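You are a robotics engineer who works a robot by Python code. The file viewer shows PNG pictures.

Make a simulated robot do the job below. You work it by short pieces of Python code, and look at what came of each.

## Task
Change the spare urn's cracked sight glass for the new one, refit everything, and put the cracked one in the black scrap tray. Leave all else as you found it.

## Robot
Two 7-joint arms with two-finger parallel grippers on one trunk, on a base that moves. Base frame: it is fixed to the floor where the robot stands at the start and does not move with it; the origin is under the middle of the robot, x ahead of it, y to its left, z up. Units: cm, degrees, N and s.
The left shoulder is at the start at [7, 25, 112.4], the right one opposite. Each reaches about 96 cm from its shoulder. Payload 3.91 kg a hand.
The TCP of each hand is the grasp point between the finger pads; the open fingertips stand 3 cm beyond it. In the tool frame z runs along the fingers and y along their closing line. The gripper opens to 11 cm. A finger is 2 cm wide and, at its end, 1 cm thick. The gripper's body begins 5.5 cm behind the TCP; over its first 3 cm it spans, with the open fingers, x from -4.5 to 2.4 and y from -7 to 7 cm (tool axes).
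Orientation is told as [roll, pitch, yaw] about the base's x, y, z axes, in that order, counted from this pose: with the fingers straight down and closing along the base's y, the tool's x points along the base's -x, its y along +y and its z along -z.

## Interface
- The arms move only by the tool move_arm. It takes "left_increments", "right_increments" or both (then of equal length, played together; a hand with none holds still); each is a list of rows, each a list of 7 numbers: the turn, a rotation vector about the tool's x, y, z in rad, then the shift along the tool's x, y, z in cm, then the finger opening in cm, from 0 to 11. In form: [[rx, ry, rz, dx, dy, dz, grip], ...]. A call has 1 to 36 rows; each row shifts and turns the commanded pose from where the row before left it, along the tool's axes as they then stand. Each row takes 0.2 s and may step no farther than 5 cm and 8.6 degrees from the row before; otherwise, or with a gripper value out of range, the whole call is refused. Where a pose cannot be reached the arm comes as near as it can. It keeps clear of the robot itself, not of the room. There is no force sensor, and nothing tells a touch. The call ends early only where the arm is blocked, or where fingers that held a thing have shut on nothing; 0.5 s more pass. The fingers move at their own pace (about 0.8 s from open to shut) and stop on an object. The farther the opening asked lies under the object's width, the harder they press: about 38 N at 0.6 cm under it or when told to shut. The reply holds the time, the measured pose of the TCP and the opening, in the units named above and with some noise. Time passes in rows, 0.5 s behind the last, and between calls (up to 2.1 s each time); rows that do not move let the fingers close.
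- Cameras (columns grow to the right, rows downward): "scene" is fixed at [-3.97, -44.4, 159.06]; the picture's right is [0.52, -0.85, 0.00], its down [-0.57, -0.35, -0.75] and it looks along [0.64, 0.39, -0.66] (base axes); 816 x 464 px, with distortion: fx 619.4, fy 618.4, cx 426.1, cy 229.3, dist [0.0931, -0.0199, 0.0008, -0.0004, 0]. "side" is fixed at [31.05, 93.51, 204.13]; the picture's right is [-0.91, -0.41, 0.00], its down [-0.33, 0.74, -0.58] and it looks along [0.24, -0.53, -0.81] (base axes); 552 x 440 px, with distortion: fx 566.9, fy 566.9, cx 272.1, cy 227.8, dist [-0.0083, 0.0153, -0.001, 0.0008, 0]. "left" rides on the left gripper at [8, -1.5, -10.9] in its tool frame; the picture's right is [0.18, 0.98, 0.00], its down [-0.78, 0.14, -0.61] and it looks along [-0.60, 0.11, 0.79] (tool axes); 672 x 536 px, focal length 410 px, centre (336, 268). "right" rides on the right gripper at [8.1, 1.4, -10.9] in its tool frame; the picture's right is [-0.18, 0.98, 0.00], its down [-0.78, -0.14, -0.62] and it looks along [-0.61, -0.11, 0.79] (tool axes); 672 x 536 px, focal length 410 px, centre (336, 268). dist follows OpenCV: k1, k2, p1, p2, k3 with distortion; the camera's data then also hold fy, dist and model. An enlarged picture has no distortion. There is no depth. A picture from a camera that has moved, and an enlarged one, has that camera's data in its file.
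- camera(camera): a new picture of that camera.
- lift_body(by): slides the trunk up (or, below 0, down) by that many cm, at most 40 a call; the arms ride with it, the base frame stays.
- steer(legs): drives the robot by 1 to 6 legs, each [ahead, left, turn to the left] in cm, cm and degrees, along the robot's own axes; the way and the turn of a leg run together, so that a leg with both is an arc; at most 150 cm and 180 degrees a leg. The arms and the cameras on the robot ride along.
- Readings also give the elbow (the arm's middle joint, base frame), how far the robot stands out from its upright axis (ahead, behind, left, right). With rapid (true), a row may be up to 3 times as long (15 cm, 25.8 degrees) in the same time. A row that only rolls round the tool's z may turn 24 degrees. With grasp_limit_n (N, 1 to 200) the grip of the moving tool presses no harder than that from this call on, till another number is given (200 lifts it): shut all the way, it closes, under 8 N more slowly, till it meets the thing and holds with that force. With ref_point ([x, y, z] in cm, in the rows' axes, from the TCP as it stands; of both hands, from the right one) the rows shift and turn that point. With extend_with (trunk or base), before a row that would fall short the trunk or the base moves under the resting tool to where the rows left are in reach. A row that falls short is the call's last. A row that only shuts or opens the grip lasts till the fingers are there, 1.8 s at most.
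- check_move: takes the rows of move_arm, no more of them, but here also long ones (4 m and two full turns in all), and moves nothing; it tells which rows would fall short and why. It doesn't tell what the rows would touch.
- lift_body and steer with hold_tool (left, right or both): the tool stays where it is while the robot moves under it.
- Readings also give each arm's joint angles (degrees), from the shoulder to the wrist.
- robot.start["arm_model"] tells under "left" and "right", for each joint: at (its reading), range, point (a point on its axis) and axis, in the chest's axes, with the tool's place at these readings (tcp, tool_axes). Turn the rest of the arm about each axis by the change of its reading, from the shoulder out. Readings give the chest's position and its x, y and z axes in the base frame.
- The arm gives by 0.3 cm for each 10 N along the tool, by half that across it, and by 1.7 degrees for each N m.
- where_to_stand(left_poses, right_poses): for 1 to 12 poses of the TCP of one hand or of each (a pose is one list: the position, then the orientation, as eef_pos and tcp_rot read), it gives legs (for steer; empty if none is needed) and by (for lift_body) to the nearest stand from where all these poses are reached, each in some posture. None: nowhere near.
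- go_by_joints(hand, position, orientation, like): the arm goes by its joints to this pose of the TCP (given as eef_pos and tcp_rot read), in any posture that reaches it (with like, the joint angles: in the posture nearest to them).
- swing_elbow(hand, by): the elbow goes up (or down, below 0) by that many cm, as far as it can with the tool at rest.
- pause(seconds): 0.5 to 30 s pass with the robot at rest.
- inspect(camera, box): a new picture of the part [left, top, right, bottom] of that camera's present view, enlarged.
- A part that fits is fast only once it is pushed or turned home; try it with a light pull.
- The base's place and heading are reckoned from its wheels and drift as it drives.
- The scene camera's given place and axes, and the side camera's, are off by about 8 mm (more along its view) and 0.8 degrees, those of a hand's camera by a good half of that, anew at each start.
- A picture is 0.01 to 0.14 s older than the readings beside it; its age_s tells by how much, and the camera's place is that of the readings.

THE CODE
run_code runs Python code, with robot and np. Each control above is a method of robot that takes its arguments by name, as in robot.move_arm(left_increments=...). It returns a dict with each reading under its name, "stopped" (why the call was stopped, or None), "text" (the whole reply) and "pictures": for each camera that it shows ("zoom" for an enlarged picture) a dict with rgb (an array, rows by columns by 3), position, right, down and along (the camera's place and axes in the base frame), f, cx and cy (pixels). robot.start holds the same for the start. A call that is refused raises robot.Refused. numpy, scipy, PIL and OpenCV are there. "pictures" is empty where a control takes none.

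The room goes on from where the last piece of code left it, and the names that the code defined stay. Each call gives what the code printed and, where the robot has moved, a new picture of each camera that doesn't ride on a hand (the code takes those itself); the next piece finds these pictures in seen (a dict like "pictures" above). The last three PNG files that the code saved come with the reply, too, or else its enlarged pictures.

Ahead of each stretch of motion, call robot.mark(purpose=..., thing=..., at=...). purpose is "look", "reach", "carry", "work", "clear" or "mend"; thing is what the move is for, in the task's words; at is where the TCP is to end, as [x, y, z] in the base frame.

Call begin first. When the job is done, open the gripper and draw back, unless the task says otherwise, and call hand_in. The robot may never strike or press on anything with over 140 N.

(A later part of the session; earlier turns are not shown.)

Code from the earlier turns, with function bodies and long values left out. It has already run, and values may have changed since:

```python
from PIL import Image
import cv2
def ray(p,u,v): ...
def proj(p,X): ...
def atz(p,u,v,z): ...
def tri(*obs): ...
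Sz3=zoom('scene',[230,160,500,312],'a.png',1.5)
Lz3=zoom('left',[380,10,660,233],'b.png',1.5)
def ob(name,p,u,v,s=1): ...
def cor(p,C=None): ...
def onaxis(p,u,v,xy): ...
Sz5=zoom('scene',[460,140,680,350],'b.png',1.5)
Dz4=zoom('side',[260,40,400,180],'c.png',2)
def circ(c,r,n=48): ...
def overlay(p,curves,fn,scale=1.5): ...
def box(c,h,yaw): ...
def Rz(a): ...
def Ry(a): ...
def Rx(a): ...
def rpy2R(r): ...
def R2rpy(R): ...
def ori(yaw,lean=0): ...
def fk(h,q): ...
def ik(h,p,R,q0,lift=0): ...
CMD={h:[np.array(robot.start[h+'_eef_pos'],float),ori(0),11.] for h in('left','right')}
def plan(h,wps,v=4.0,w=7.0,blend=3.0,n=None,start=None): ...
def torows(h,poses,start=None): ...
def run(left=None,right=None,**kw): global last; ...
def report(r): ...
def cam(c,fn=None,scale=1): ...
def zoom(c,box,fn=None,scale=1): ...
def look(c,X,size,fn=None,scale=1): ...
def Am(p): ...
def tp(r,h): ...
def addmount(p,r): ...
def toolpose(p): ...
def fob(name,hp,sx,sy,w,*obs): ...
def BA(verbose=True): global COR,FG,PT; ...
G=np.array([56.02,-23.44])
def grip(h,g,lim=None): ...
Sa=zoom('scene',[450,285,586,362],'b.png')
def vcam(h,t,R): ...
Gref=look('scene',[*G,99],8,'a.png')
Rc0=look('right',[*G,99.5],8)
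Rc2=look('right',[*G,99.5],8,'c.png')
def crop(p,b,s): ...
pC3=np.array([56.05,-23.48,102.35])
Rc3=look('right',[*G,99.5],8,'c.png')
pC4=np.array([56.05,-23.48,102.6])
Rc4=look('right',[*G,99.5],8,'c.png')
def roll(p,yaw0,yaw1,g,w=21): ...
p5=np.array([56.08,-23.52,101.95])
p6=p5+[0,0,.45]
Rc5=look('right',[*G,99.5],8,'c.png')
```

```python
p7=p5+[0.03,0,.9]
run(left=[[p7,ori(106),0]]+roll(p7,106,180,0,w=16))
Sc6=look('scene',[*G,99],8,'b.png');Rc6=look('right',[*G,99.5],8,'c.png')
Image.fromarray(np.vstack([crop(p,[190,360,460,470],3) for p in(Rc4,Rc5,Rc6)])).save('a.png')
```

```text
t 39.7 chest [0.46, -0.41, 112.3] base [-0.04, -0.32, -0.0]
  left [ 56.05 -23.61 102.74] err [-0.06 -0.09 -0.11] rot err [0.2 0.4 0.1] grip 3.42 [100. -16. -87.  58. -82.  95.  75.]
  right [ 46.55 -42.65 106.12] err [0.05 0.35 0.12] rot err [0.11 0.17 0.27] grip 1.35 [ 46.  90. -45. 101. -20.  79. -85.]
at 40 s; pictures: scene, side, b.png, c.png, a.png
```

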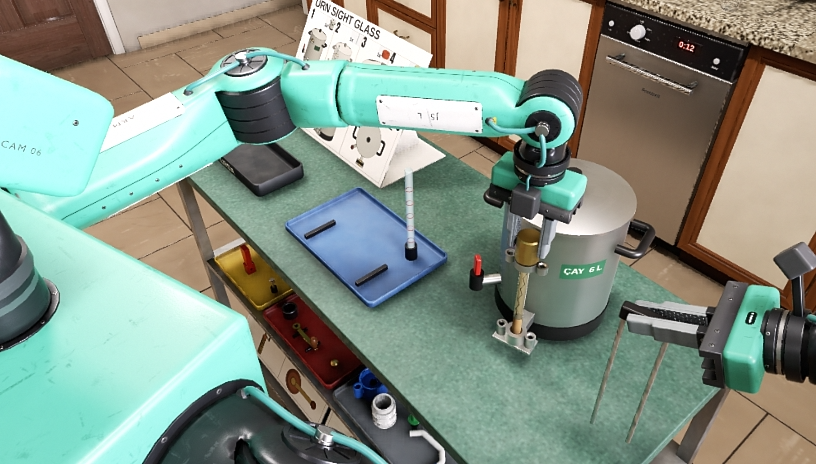

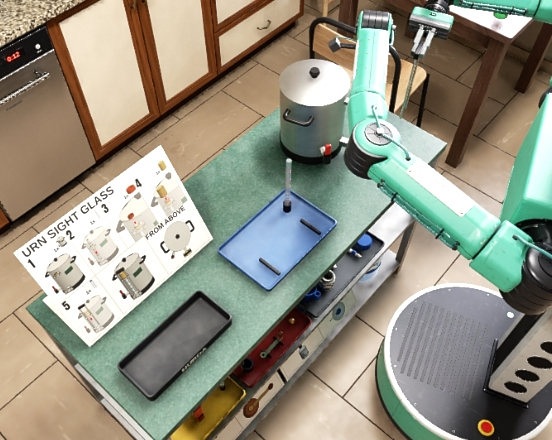

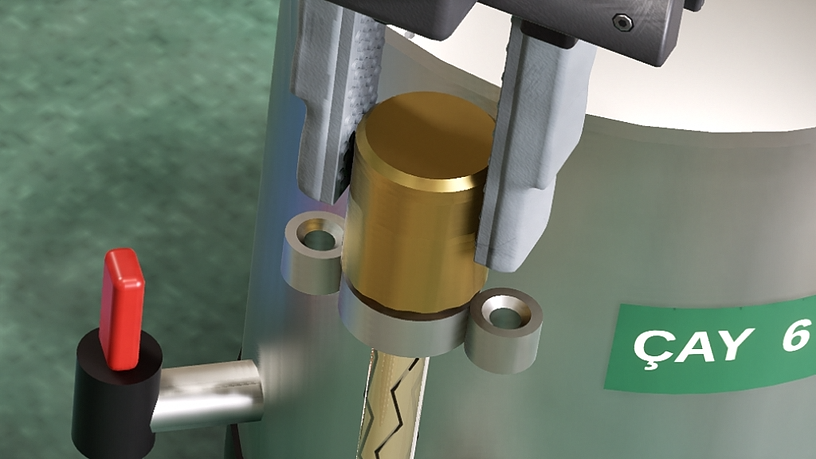

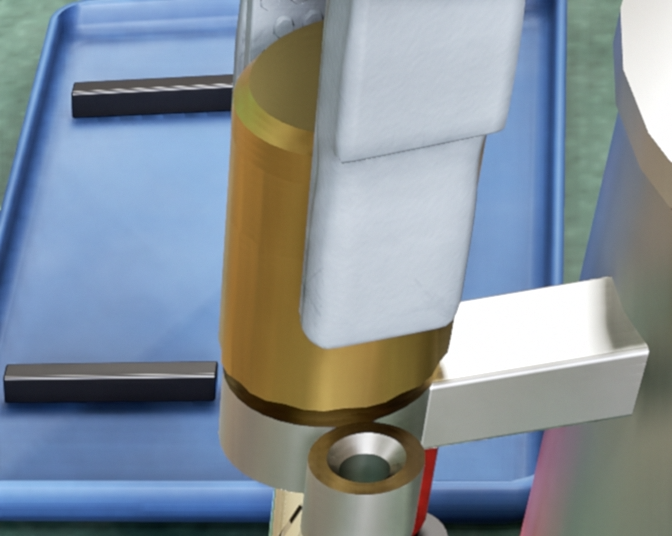

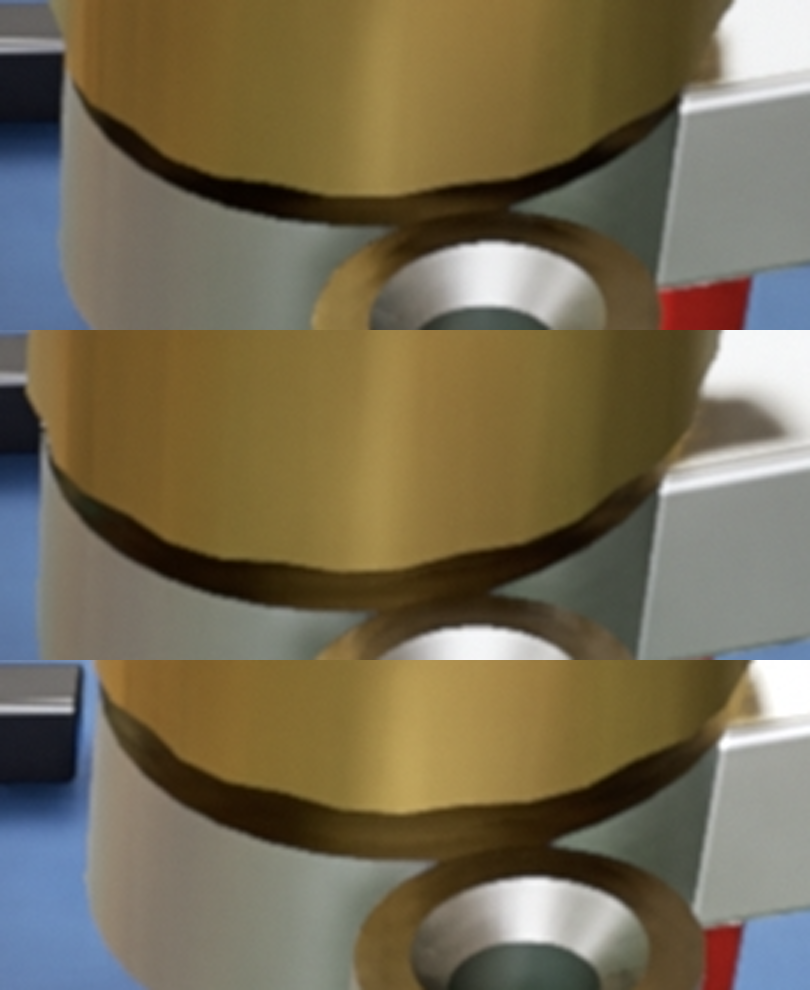

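```python
p8=p5+[0.03,0.03,.75]
run(left=[[p8,ori(186),0]]+roll(p8,186,268,0,w=16))
Sc7=look('scene',[*G,99],8,'b.png');Rc7=look('right',[*G,99.5],8,'c.png')
Image.fromarray(np.vstack([crop(p,[190,360,460,470],3) for p in(Rc5,Rc6,Rc7)])).save('a.png')
```

```text
t 41.6 chest [0.43, -0.42, 112.29] base [-0.04, -0.32, -0.0]
  left [ 55.93 -23.45 102.62] err [-0.18  0.04 -0.08] rot err [0.11 0.4  0.1 ] grip 3.42 [102. -16. -91.  59. -78.  92. 163.]
  right [ 46.54 -42.66 106.12] err [0.04 0.34 0.12] rot err [0.11 0.17 0.27] grip 1.35 [ 46.  90. -45. 101. -20.  79. -85.]
at 42 s; pictures: scene, side, b.png, c.png, a.png
```

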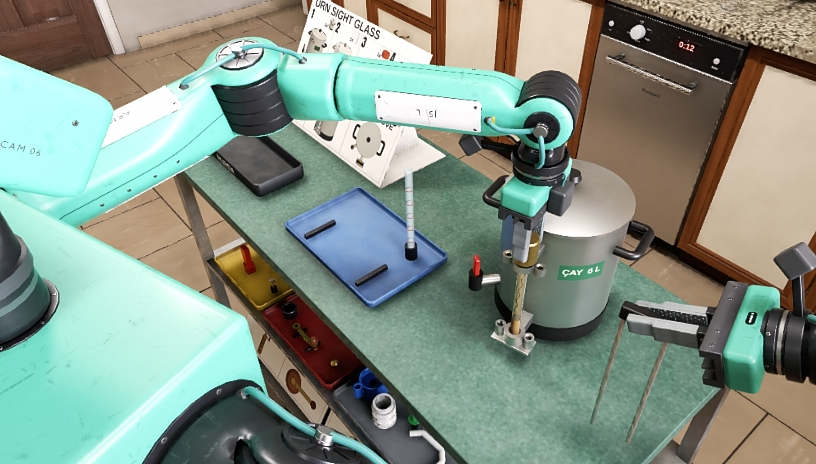

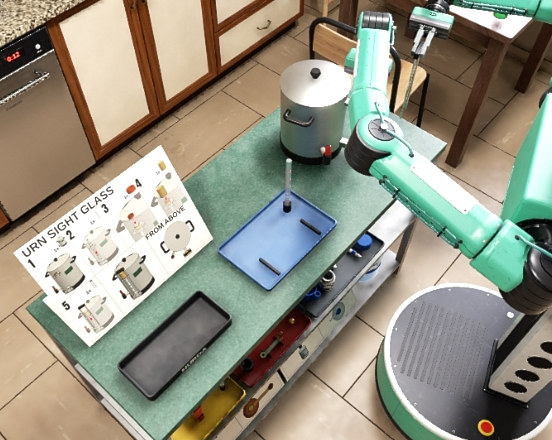

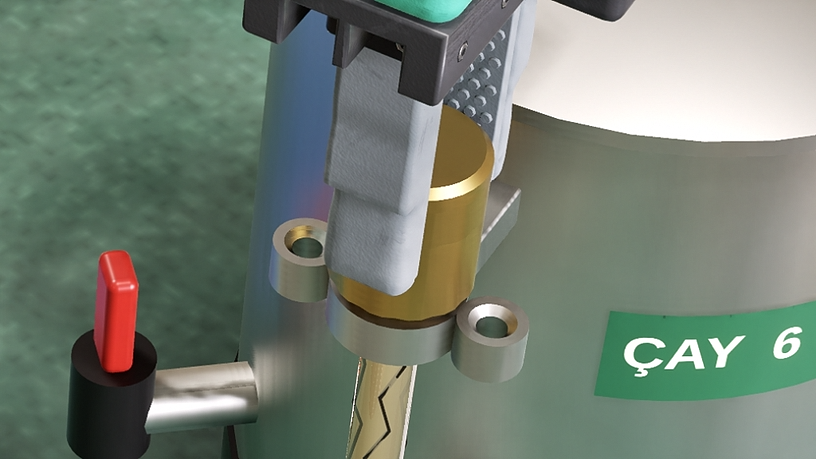

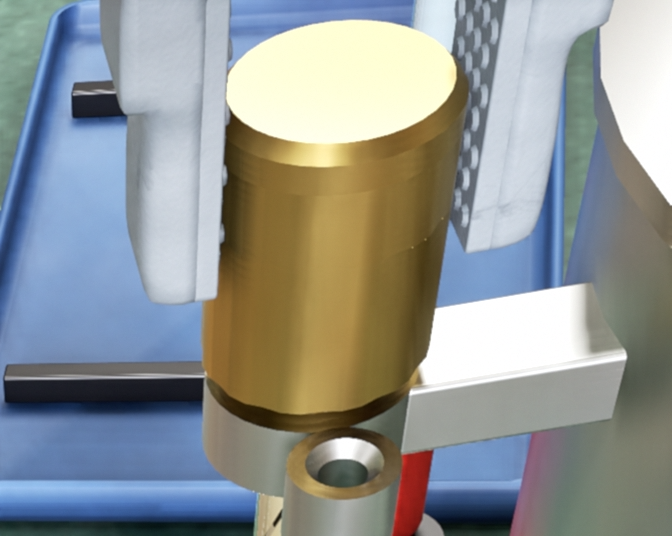

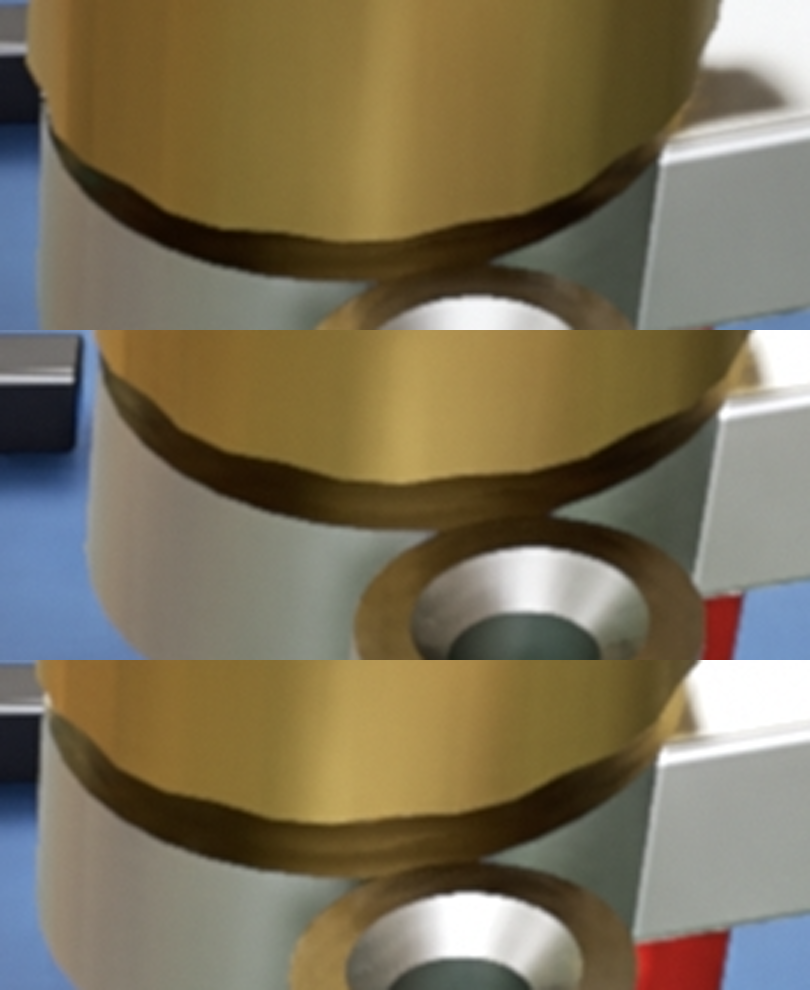

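```python
p9=np.array([56.1,-23.5,102.25]);p10=p9+[0,0,.65]
run(left=[[p9,ori(268),0],[p9,ori(268),4.4]]+roll(p9,268,-55,4.4)+[[p9,ori(-55),0]])
run(left=[[p10,ori(-50),0]]+roll(p10,-50,125,0,w=18))
Sc8=look('scene',[*G,99],8,'b.png');Rc8=look('right',[*G,99.5],8,'c.png')
Image.fromarray(np.vstack([crop(p,[190,360,460,470],3) for p in(Rc6,Rc7,Rc8)])).save('a.png')
```

```text
t 46.7 chest [0.37, -0.32, 112.29] base [-0.05, -0.32, -0.0]
  left [ 55.73 -23.49 102.45] err [-0.37  0.01  0.2 ] rot err [ 0.02  0.14 -0.3 ] grip 3.44 [  97.  -16.  -84.   60.  -86.   97. -159.]
  right [ 46.5  -42.64 106.14] err [0.   0.36 0.14] rot err [0.1  0.13 0.18] grip 1.35 [ 46.  90. -45. 101. -20.  79. -85.]
t 49.5 chest [0.32, -0.29, 112.25] base [-0.05, -0.32, -0.0]
  left [ 55.87 -23.35 102.95] err [-0.23  0.15  0.05] rot err [ 0.07  0.78 -0.1 ] grip 3.44 [ 99. -16. -87.  59. -82.  95.  20.]
  right [ 46.55 -42.63 106.16] err [0.05 0.37 0.16] rot err [0.   0.14 0.18] grip 1.35 [ 46.  90. -45. 101. -20.  79. -85.]
at 49 s; pictures: scene, side, b.png, c.png, a.png
```

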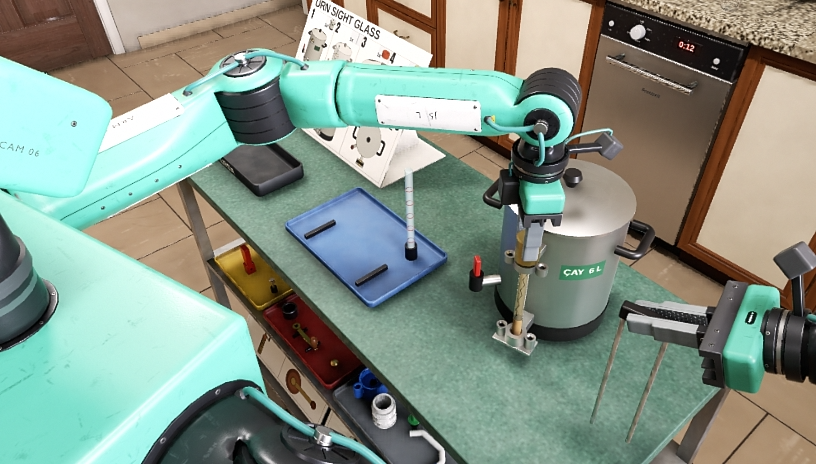

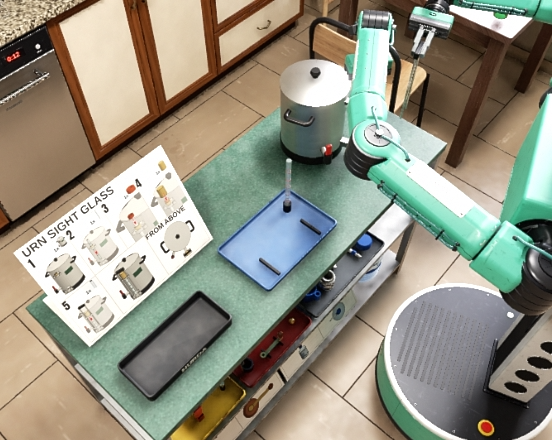

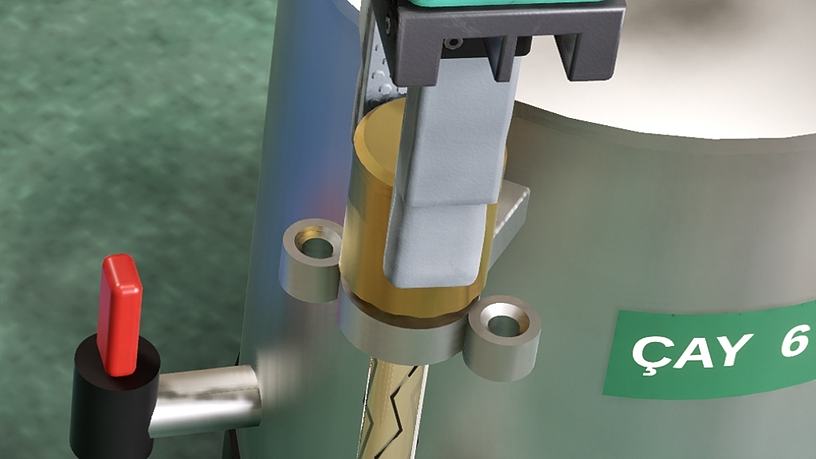

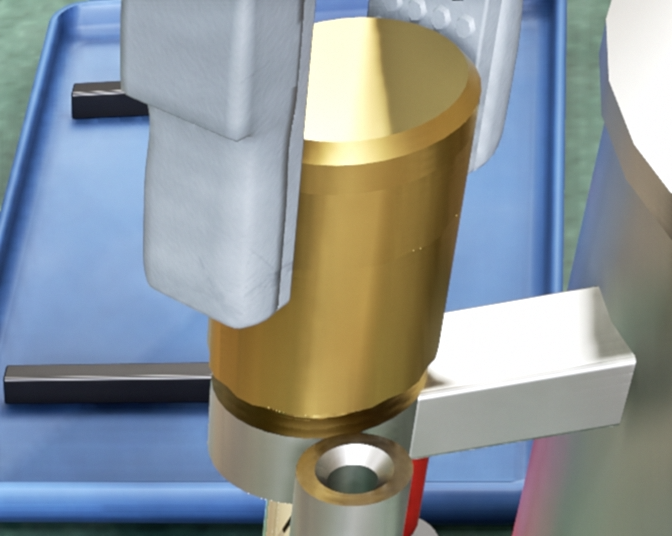

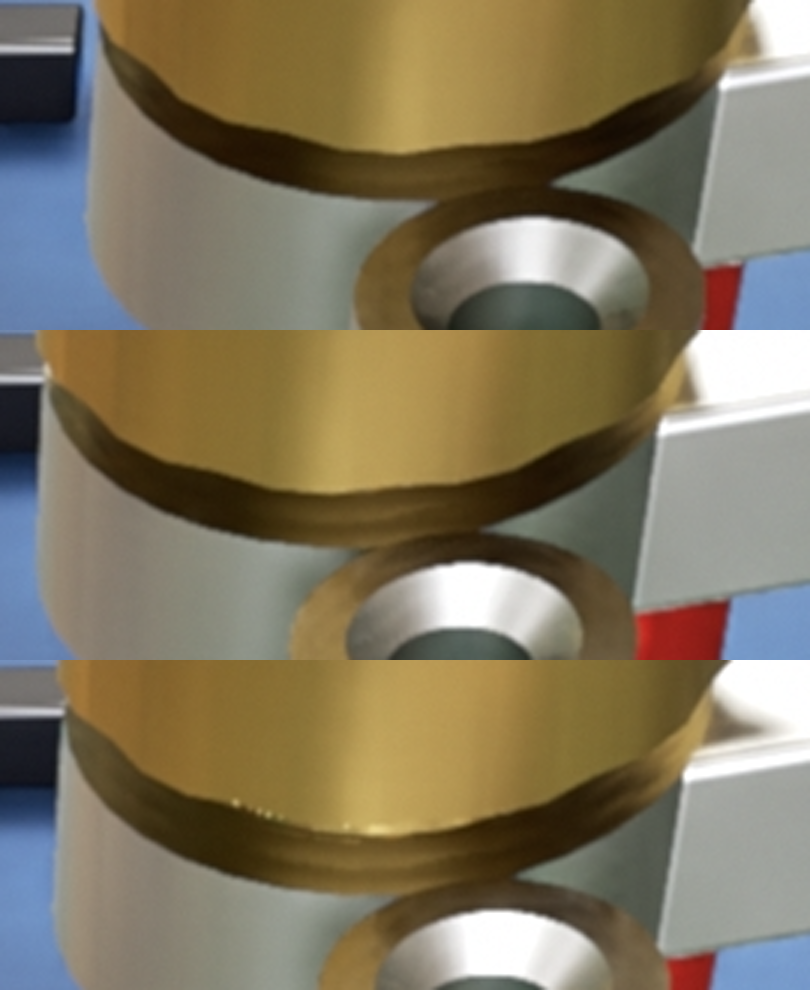

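```python
def shift(a,b,box,m=30):
    ga=cv2.cvtColor(a['rgb'],cv2.COLOR_RGB2GRAY);gb=cv2.cvtColor(b['rgb'],cv2.COLOR_RGB2GRAY)
    x0,y0,x1,y1=box;X0,Y0=max(0,x0-m),max(0,y0-m)
    r=cv2.matchTemplate(gb[Y0:y1+m,X0:x1+m],ga[y0:y1,x0:x1],cv2.TM_CCOEFF_NORMED)
    j,i=np.unravel_index(r.argmax(),r.shape)
    def sub(v,k): return 0 if k in(0,len(v)-1) else .5*(v[k-1]-v[k+1])/(v[k-1]-2*v[k]+v[k+1])
    return np.array([X0+i+sub(r[j],i)-x0,Y0+j+sub(r[:,i],j)-y0]),round(float(r.max()),2)
Sb=zoom('scene',[450,285,586,362],'a.png')
print('lower',shift(Sa,Sb,[255,290,530,425]),'base',shift(Sa,Sb,[560,220,800,345]))
print('upper',shift(Gref,Sc8,[470,300,545,390]),shift(Gref,Sc8,[270,220,335,310]))
Sz5b=zoom('scene',[460,140,680,350]);print('knob',shift(Sz5,Sz5b,[385,55,445,110]))
Dz4b=zoom('side',[260,40,400,180],'b.png',2);print('knob side',shift(Dz4,Dz4b,[205,80,255,130]),'handle',shift(Dz4,Dz4b,[120,210,230,280]))
Image.fromarray(np.hstack([crop(p,[320,270,480,370],3) for p in(Sc6,Sc7,Sc8)])).save('c.png')
```

```text
lower (array([-0.796,  3.034]), 0.91) base (array([1.208, 5.194]), 0.98)
upper (array([ 4.779, -6.145]), 0.82) (array([ 3.814, -5.734]), 0.92)
knob (array([ 1.788, -0.845]), 0.84)
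knob side (array([ 0.314, -1.385]), 0.99) handle (array([ 1.963, -1.146]), 0.96)
at 49 s; pictures: a.png, b.png, c.png
```

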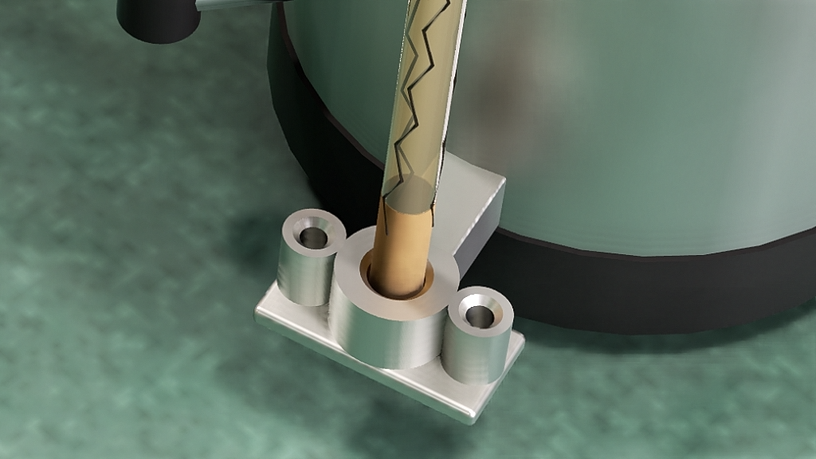

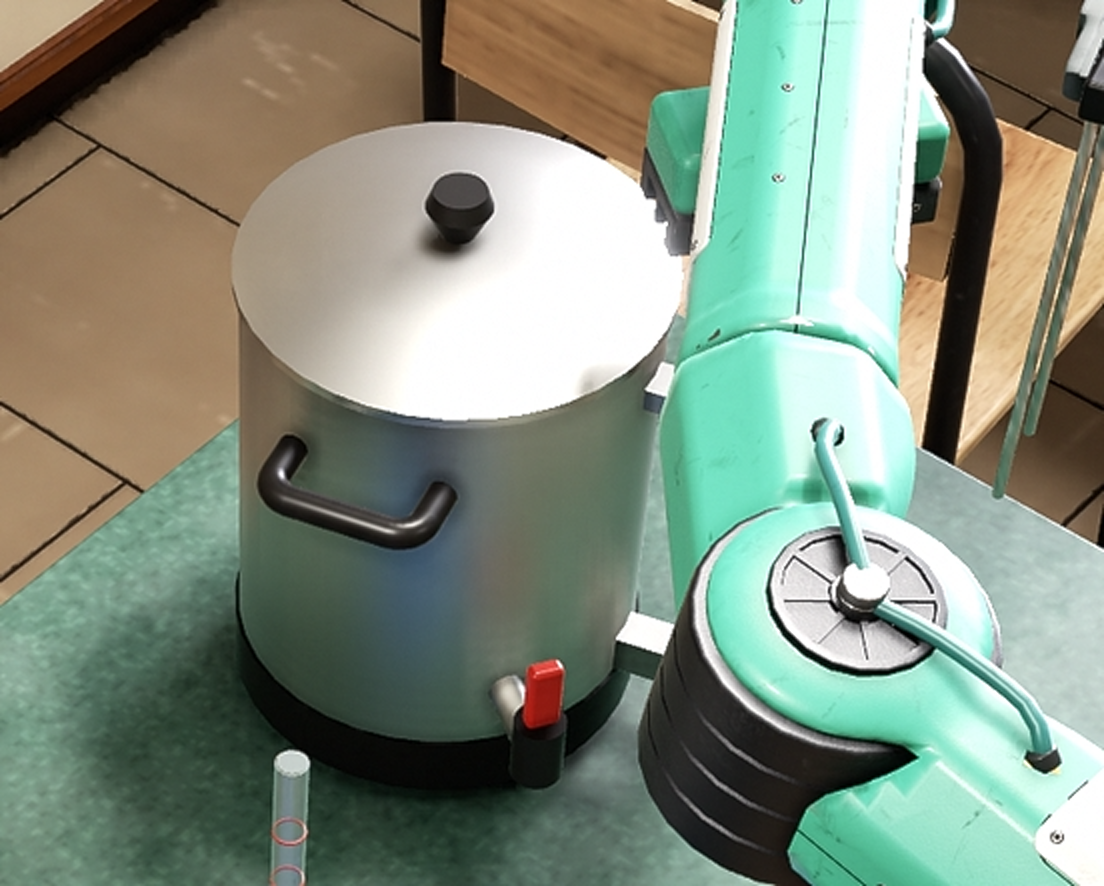

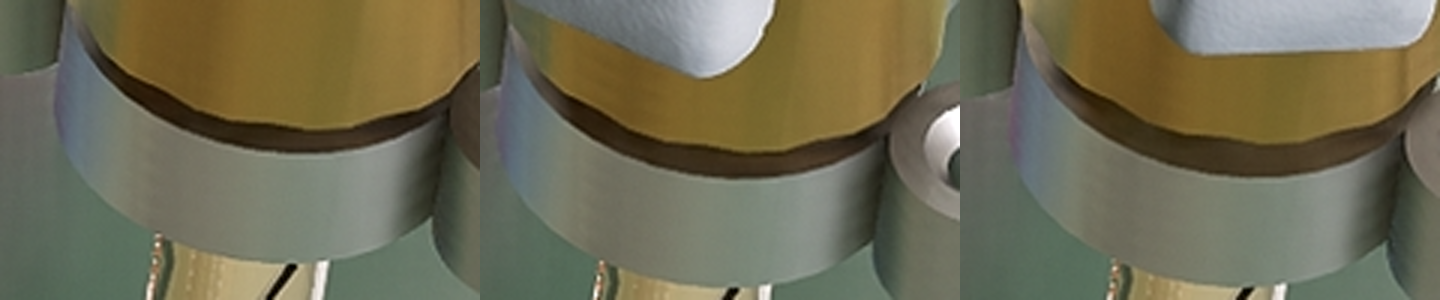

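```python
p11=p10+[-.05,0,-.08]
run(left=[[p11,ori(131),0]]+roll(p11,131,268,0,w=18))
Sc9=look('scene',[*G,99],8,'b.png');Rc9=look('right',[*G,99.5],8,'c.png')
Image.fromarray(np.vstack([crop(p,[190,360,460,470],3) for p in(Rc7,Rc8,Rc9)])).save('a.png')
def urnstate():
    Sb=zoom('scene',[450,285,586,362]);Su=look('scene',[56.02,-23.44,99],8)
    print('lower',shift(Sa,Sb,[255,290,530,425]),'base',shift(Sa,Sb,[560,220,800,345]),'upper',shift(Gref,Su,[470,330,545,390]),shift(Gref,Su,[270,250,335,310]))
urnstate()
```

```text
t 51.8 chest [0.4, -0.44, 112.43] base [-0.04, -0.32, -0.0]
  left [ 55.7  -23.47 102.79] err [-0.35  0.03 -0.03] rot err [0.01 0.3  0.1 ] grip 3.44 [102. -16. -90.  60. -78.  92. 164.]
  right [ 46.58 -42.64 106.14] err [0.08 0.36 0.14] rot err [0.   0.14 0.18] grip 1.35 [ 46.  90. -45. 101. -20.  79. -85.]
lower (array([-13.264,   5.941]), 0.91) base (array([-5.057,  9.281]), 0.98) upper (array([-11.562,  -1.633]), 0.7) (array([-11.506,   0.639]), 0.93)
at 52 s; pictures: scene, side, b.png, c.png, a.png
```

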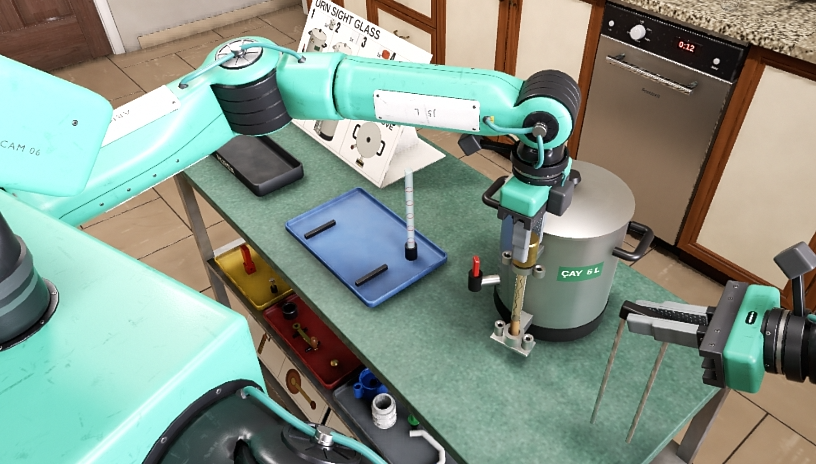

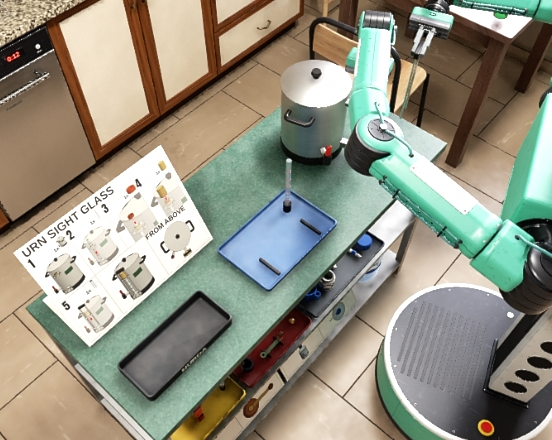

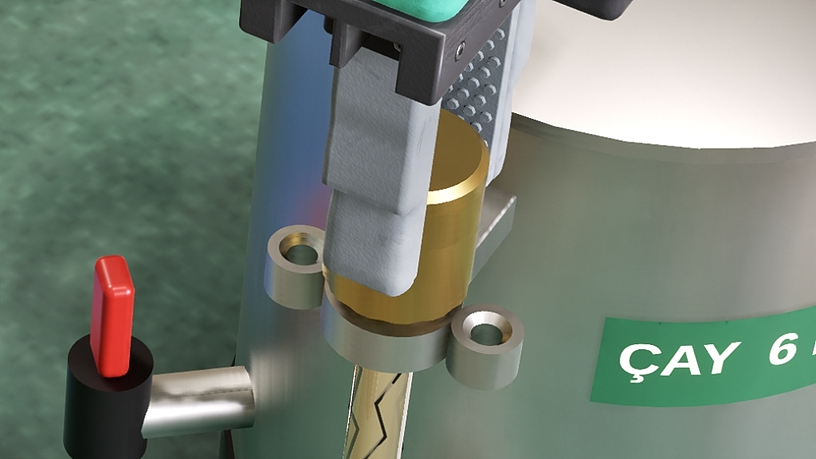

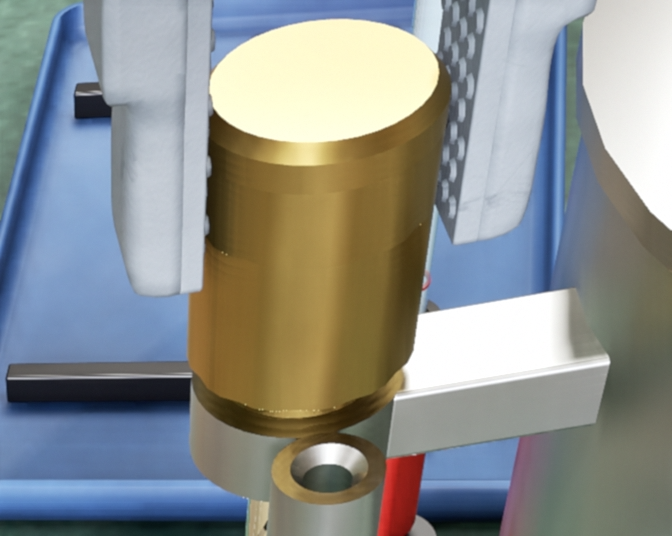

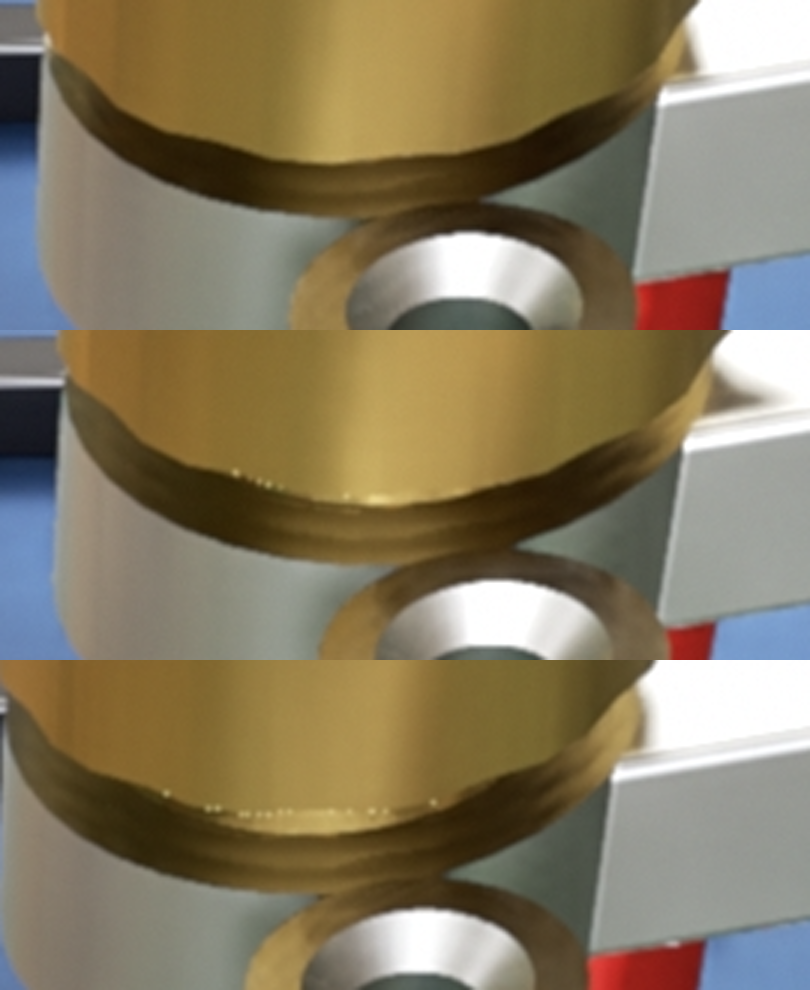

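```python
p12=np.array([55.95,-23.4,102.4]);p13=np.array([55.95,-23.37,101.9])
run(left=[[p12,ori(268),0],[p12,ori(268),4.4],[p13,ori(262),4.4]]+roll(p13,262,-55,4.4))
urnstate()
Lc10=zoom('left',[250,70,480,254],'a.png');Sc10=look('scene',[*G,99],8,'b.png')
def eyes(Su):
    a,_=shift(Gref,Su,[270,250,335,310],45);b,_=shift(Gref,Su,[470,330,545,390],45)
    q=cor(Su);A=atz(q,314+a[0],246.5+a[1],97.11);B=atz(q,500.5+b[0],325+b[1],97.11);return A,B,(A+B)/2
print(eyes(Gref),eyes(Sc10))
```

```text
t 56.7 chest [0.3, -0.29, 112.35] base [-0.04, -0.32, -0.0]
  left [ 55.86 -23.02 102.03] err [-0.09  0.35  0.13] rot err [ 0.08  0.06 -0.2 ] grip 4.47 [  97.  -15.  -84.   60.  -86.   96. -159.]
  right [ 46.54 -42.62 106.17] err [0.04 0.38 0.17] rot err [0.   0.14 0.18] grip 1.35 [ 46.  90. -45. 101. -20.  79. -85.]
lower (array([-15.865,  10.358]), 0.9) base (array([-9.748, 12.822]), 0.98) upper (array([-17.009,  10.117]), 0.71) (array([-16.712,   8.935]), 0.93)
(array([ 56.189, -20.958,  97.11 ]), array([ 56.053, -25.895,  97.11 ]), array([ 56.121, -23.427,  97.11 ])) (array([ 55.7  , -20.751,  97.11 ]), array([ 55.536, -25.69 ,  97.11 ]), array([ 55.618, -23.22 ,  97.11 ]))
at 57 s; pictures: scene, side, a.png, b.png
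```

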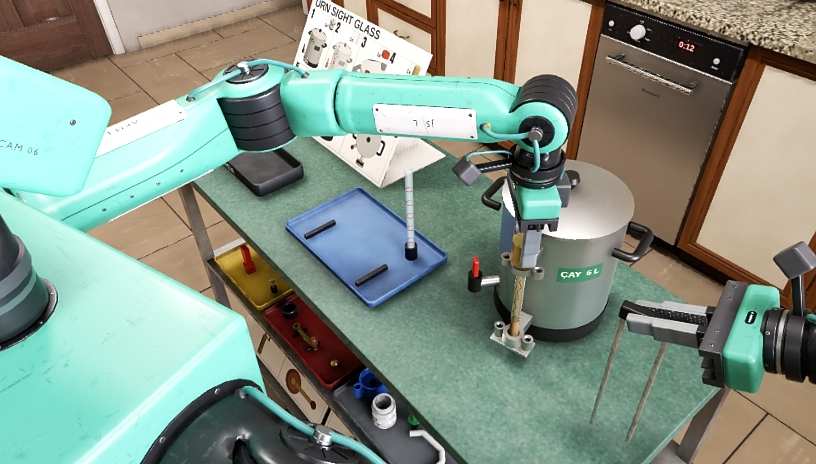

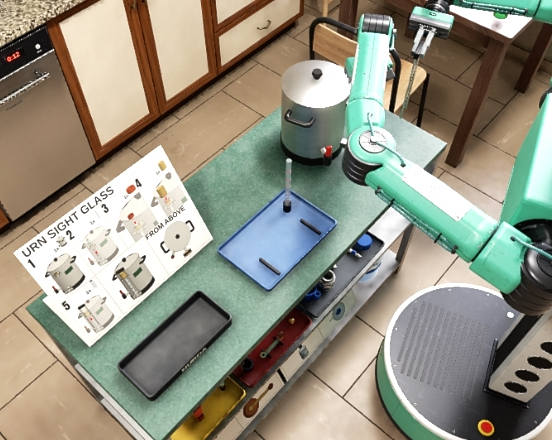

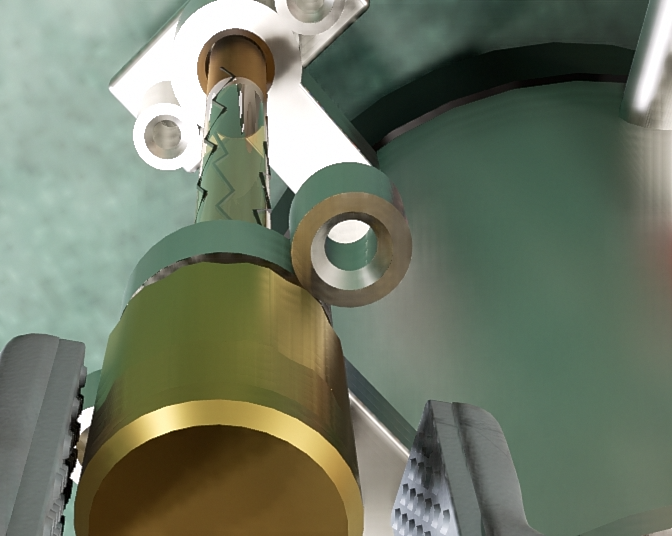

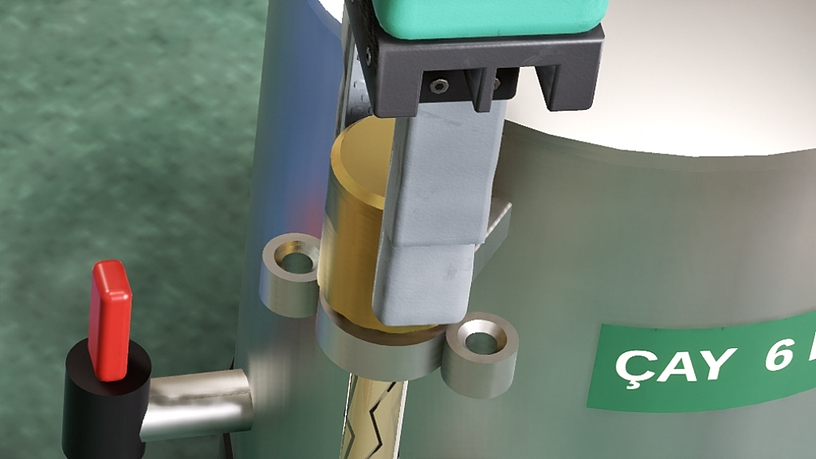

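```python
p14=np.array([55.7,-23.45,101.9]);p15=p14+[0,0.08,.3];p16=p15+[0.1,0,.55]
run(left=[[p14,ori(-55),4.4],[p14,ori(-55),0],[p15,ori(-50),0]]+roll(p15,-50,258,0,w=19)+[[(p15+p16)/2,ori(264),0],[p16,ori(267),0]])
urnstate()
Sc11=look('scene',[*G,99],8,'b.png');Rc11=look('right',[*G,99.5],8,'c.png')
Image.fromarray(np.vstack([crop(p,[160,340,460,470],3) for p in(Rc9,Rc11)])).save('a.png')
```

```text
t 62.0 chest [0.31, -0.47, 112.31] base [-0.04, -0.32, -0.0]
  left [ 55.66 -23.14 102.89] err [-0.14  0.23  0.14] rot err [ 0.21  0.09 -0.1 ] grip 3.42 [102. -16. -91.  60. -78.  92. 163.]
  right [ 46.56 -42.61 106.16] err [0.06 0.39 0.16] rot err [-0.1   0.14  0.18] grip 1.35 [ 46.  90. -45. 101. -20.  79. -85.]
lower (array([-16.394,  10.32 ]), 0.9) base (array([-9.791, 12.853]), 0.99) upper (array([-17.733,   9.63 ]), 0.63) (array([-17.216,   9.179]), 0.84)
at 62 s; pictures: scene, side, b.png, c.png, a.png
```

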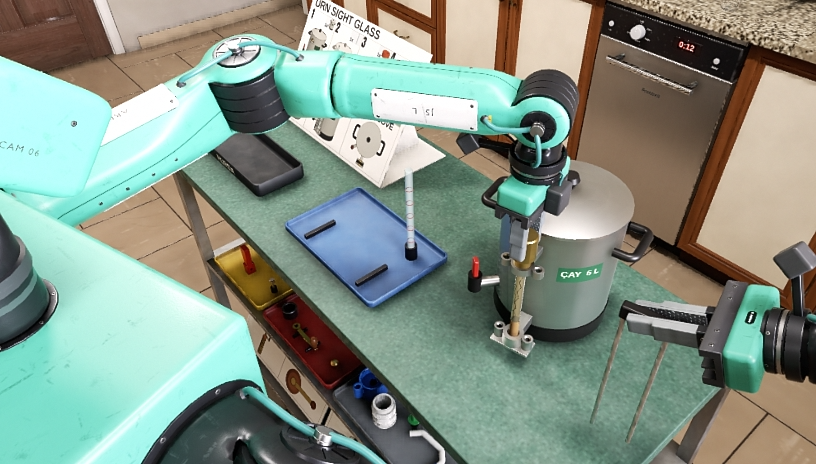

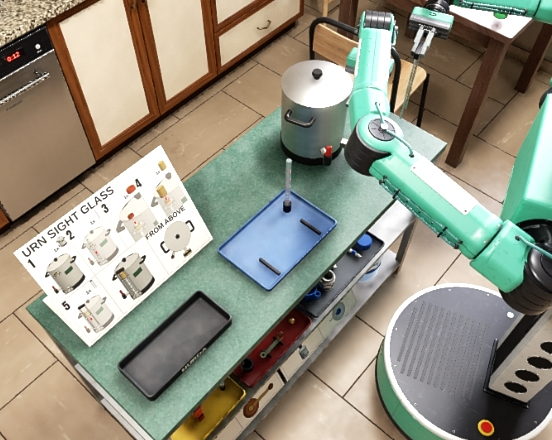

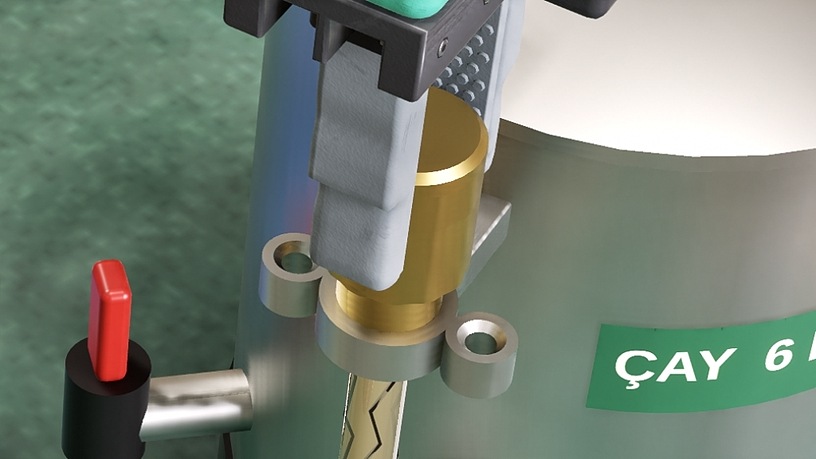

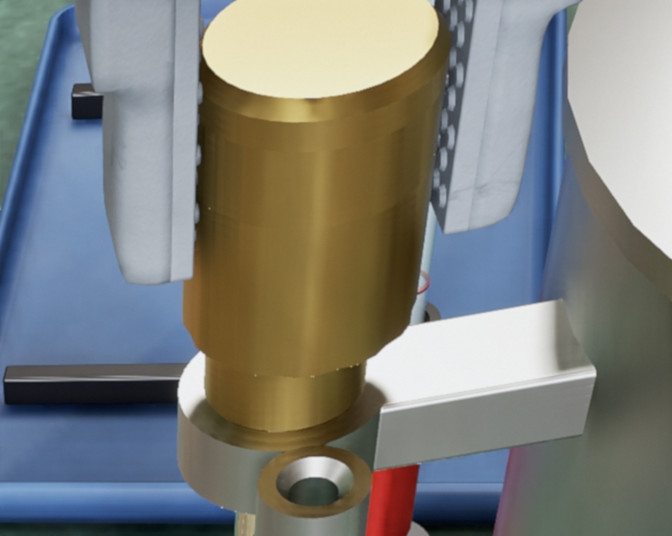

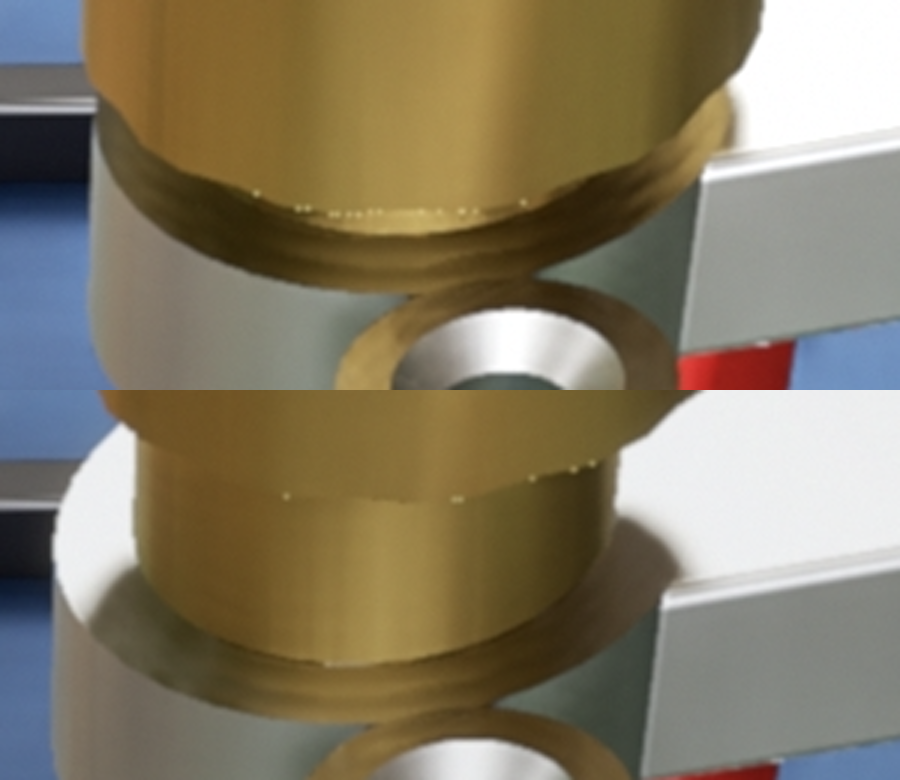

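```python
NG=PT['r3'][:2].copy()
print('floor',onaxis(Sz3,817/1.5,437/1.5,NG), tri((cor(Sz3),574/1.5,573/1.5),(cor(Lz3),252/1.5,211/1.5)),tri((cor(Sz3),346/1.5,359/1.5),(cor(Lz3),733/1.5,516/1.5)))
G0=G.copy();G=np.array([55.51,-23.22])
capspot=np.array([64.5,17.0,80.7])
robot.mark(purpose='carry',thing='brass cap of the sight glass',at=capspot.tolist())
run(left=plan('left',[([55.7,-23.42,108],ori(262),0,1.5),([56.5,-5,105],ori(230),0),([62.5,15,93],ori(203),0),(capspot+[0,0,5],ori(200),0),(capspot+[0,0,-.1],ori(200),0,1.2)],blend=2))
Lcap=zoom('left',[250,70,480,254],'a.png');look('scene',capspot-[0,0,3],8,'b.png')
Ss=look('scene',[*G0,99],8,'c.png');Rs=look('right',[*G0,99.5],8);urnstate()
```

```text
floor (array([66.269,  2.97 , 76.344]), np.float64(0.04487382539754938)) (array([54.513,  6.952, 76.472]), array([0.059, 0.059])) (array([59.633, 23.12 , 76.457]), array([0.014, 0.014]))
t 66.9 chest [0.42, -0.19, 112.27] base [-0.04, -0.32, -0.0]
  left [64.12 17.37 81.03] err [-0.38  0.37  0.43] rot err [-0.03  0.09 -0.1 ] grip 3.42 [ 82.  34. -96.  87. -96.  79.  74.]
  right [ 46.56 -42.61 106.17] err [0.06 0.39 0.17] rot err [-0.1   0.14  0.18] grip 1.35 [ 46.  90. -45. 100. -20.  79. -86.]
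lower (array([-16.378,  10.272]), 0.9) base (array([-9.783, 12.855]), 0.99) upper (array([-17.941,   9.927]), 0.59) (array([-16.957,   8.815]), 0.86)
at 67 s; pictures: scene, side, a.png, b.png, c.png
```

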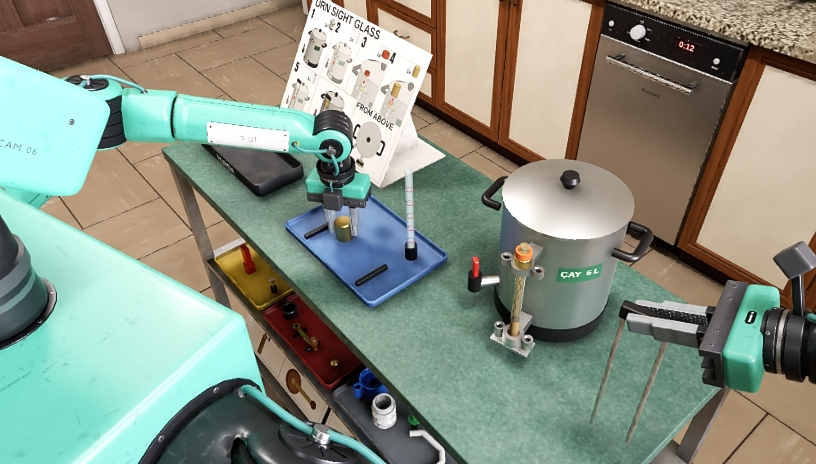

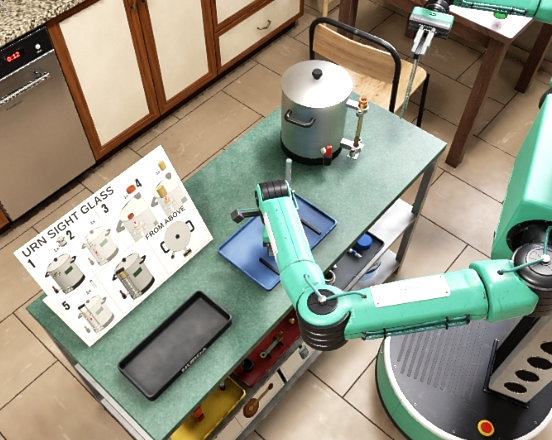

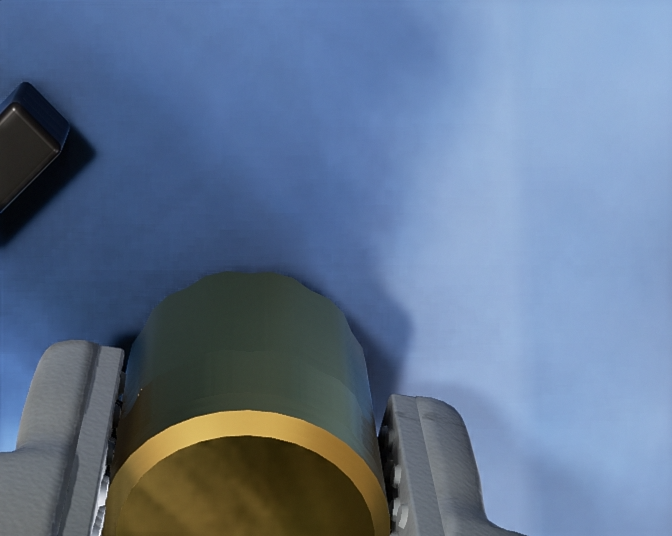

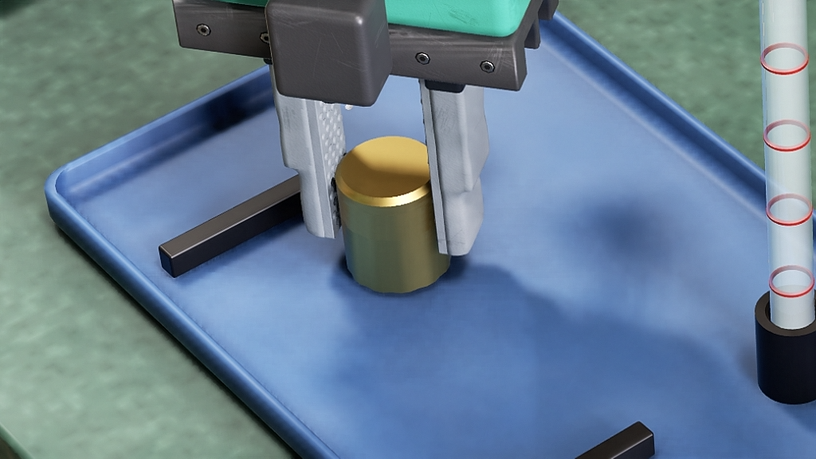

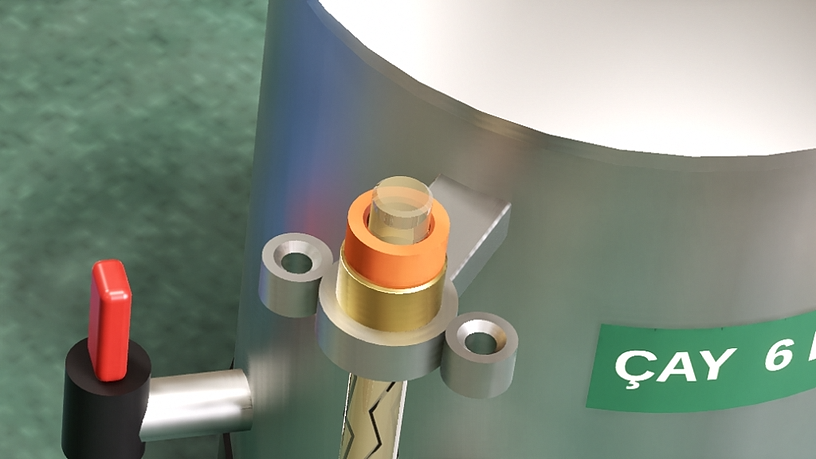

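```python
print('glass top',onaxis(Ss,402,197,G),'seal top',onaxis(Ss,398,222,G),'collar top',onaxis(Ss,392.5,259,G),'bracket top',onaxis(Ss,388,298,G))
Image.fromarray(cv2.resize(Rs['rgb'],None,fx=1.5,fy=1.5,interpolation=cv2.INTER_CUBIC)).save('a.png')
Ds=look('side',[*G,91],22,'b.png',2)
Rl=look('right',[*G,82],8,'c.png')
Sl=zoom('scene',[450,285,586,362])
```

```text
glass top (array([ 55.52 , -23.248, 100.394]), np.float64(0.029997261305458198)) seal top (array([ 55.515, -23.234,  99.591]), np.float64(0.014542817280362228)) collar top (array([ 55.51 , -23.221,  98.386]), np.float64(0.0010096739169138081)) bracket top (array([ 55.516, -23.236,  97.097]), np.float64(0.016716275394784114))
at 67 s; pictures: a.png, b.png, c.png
```

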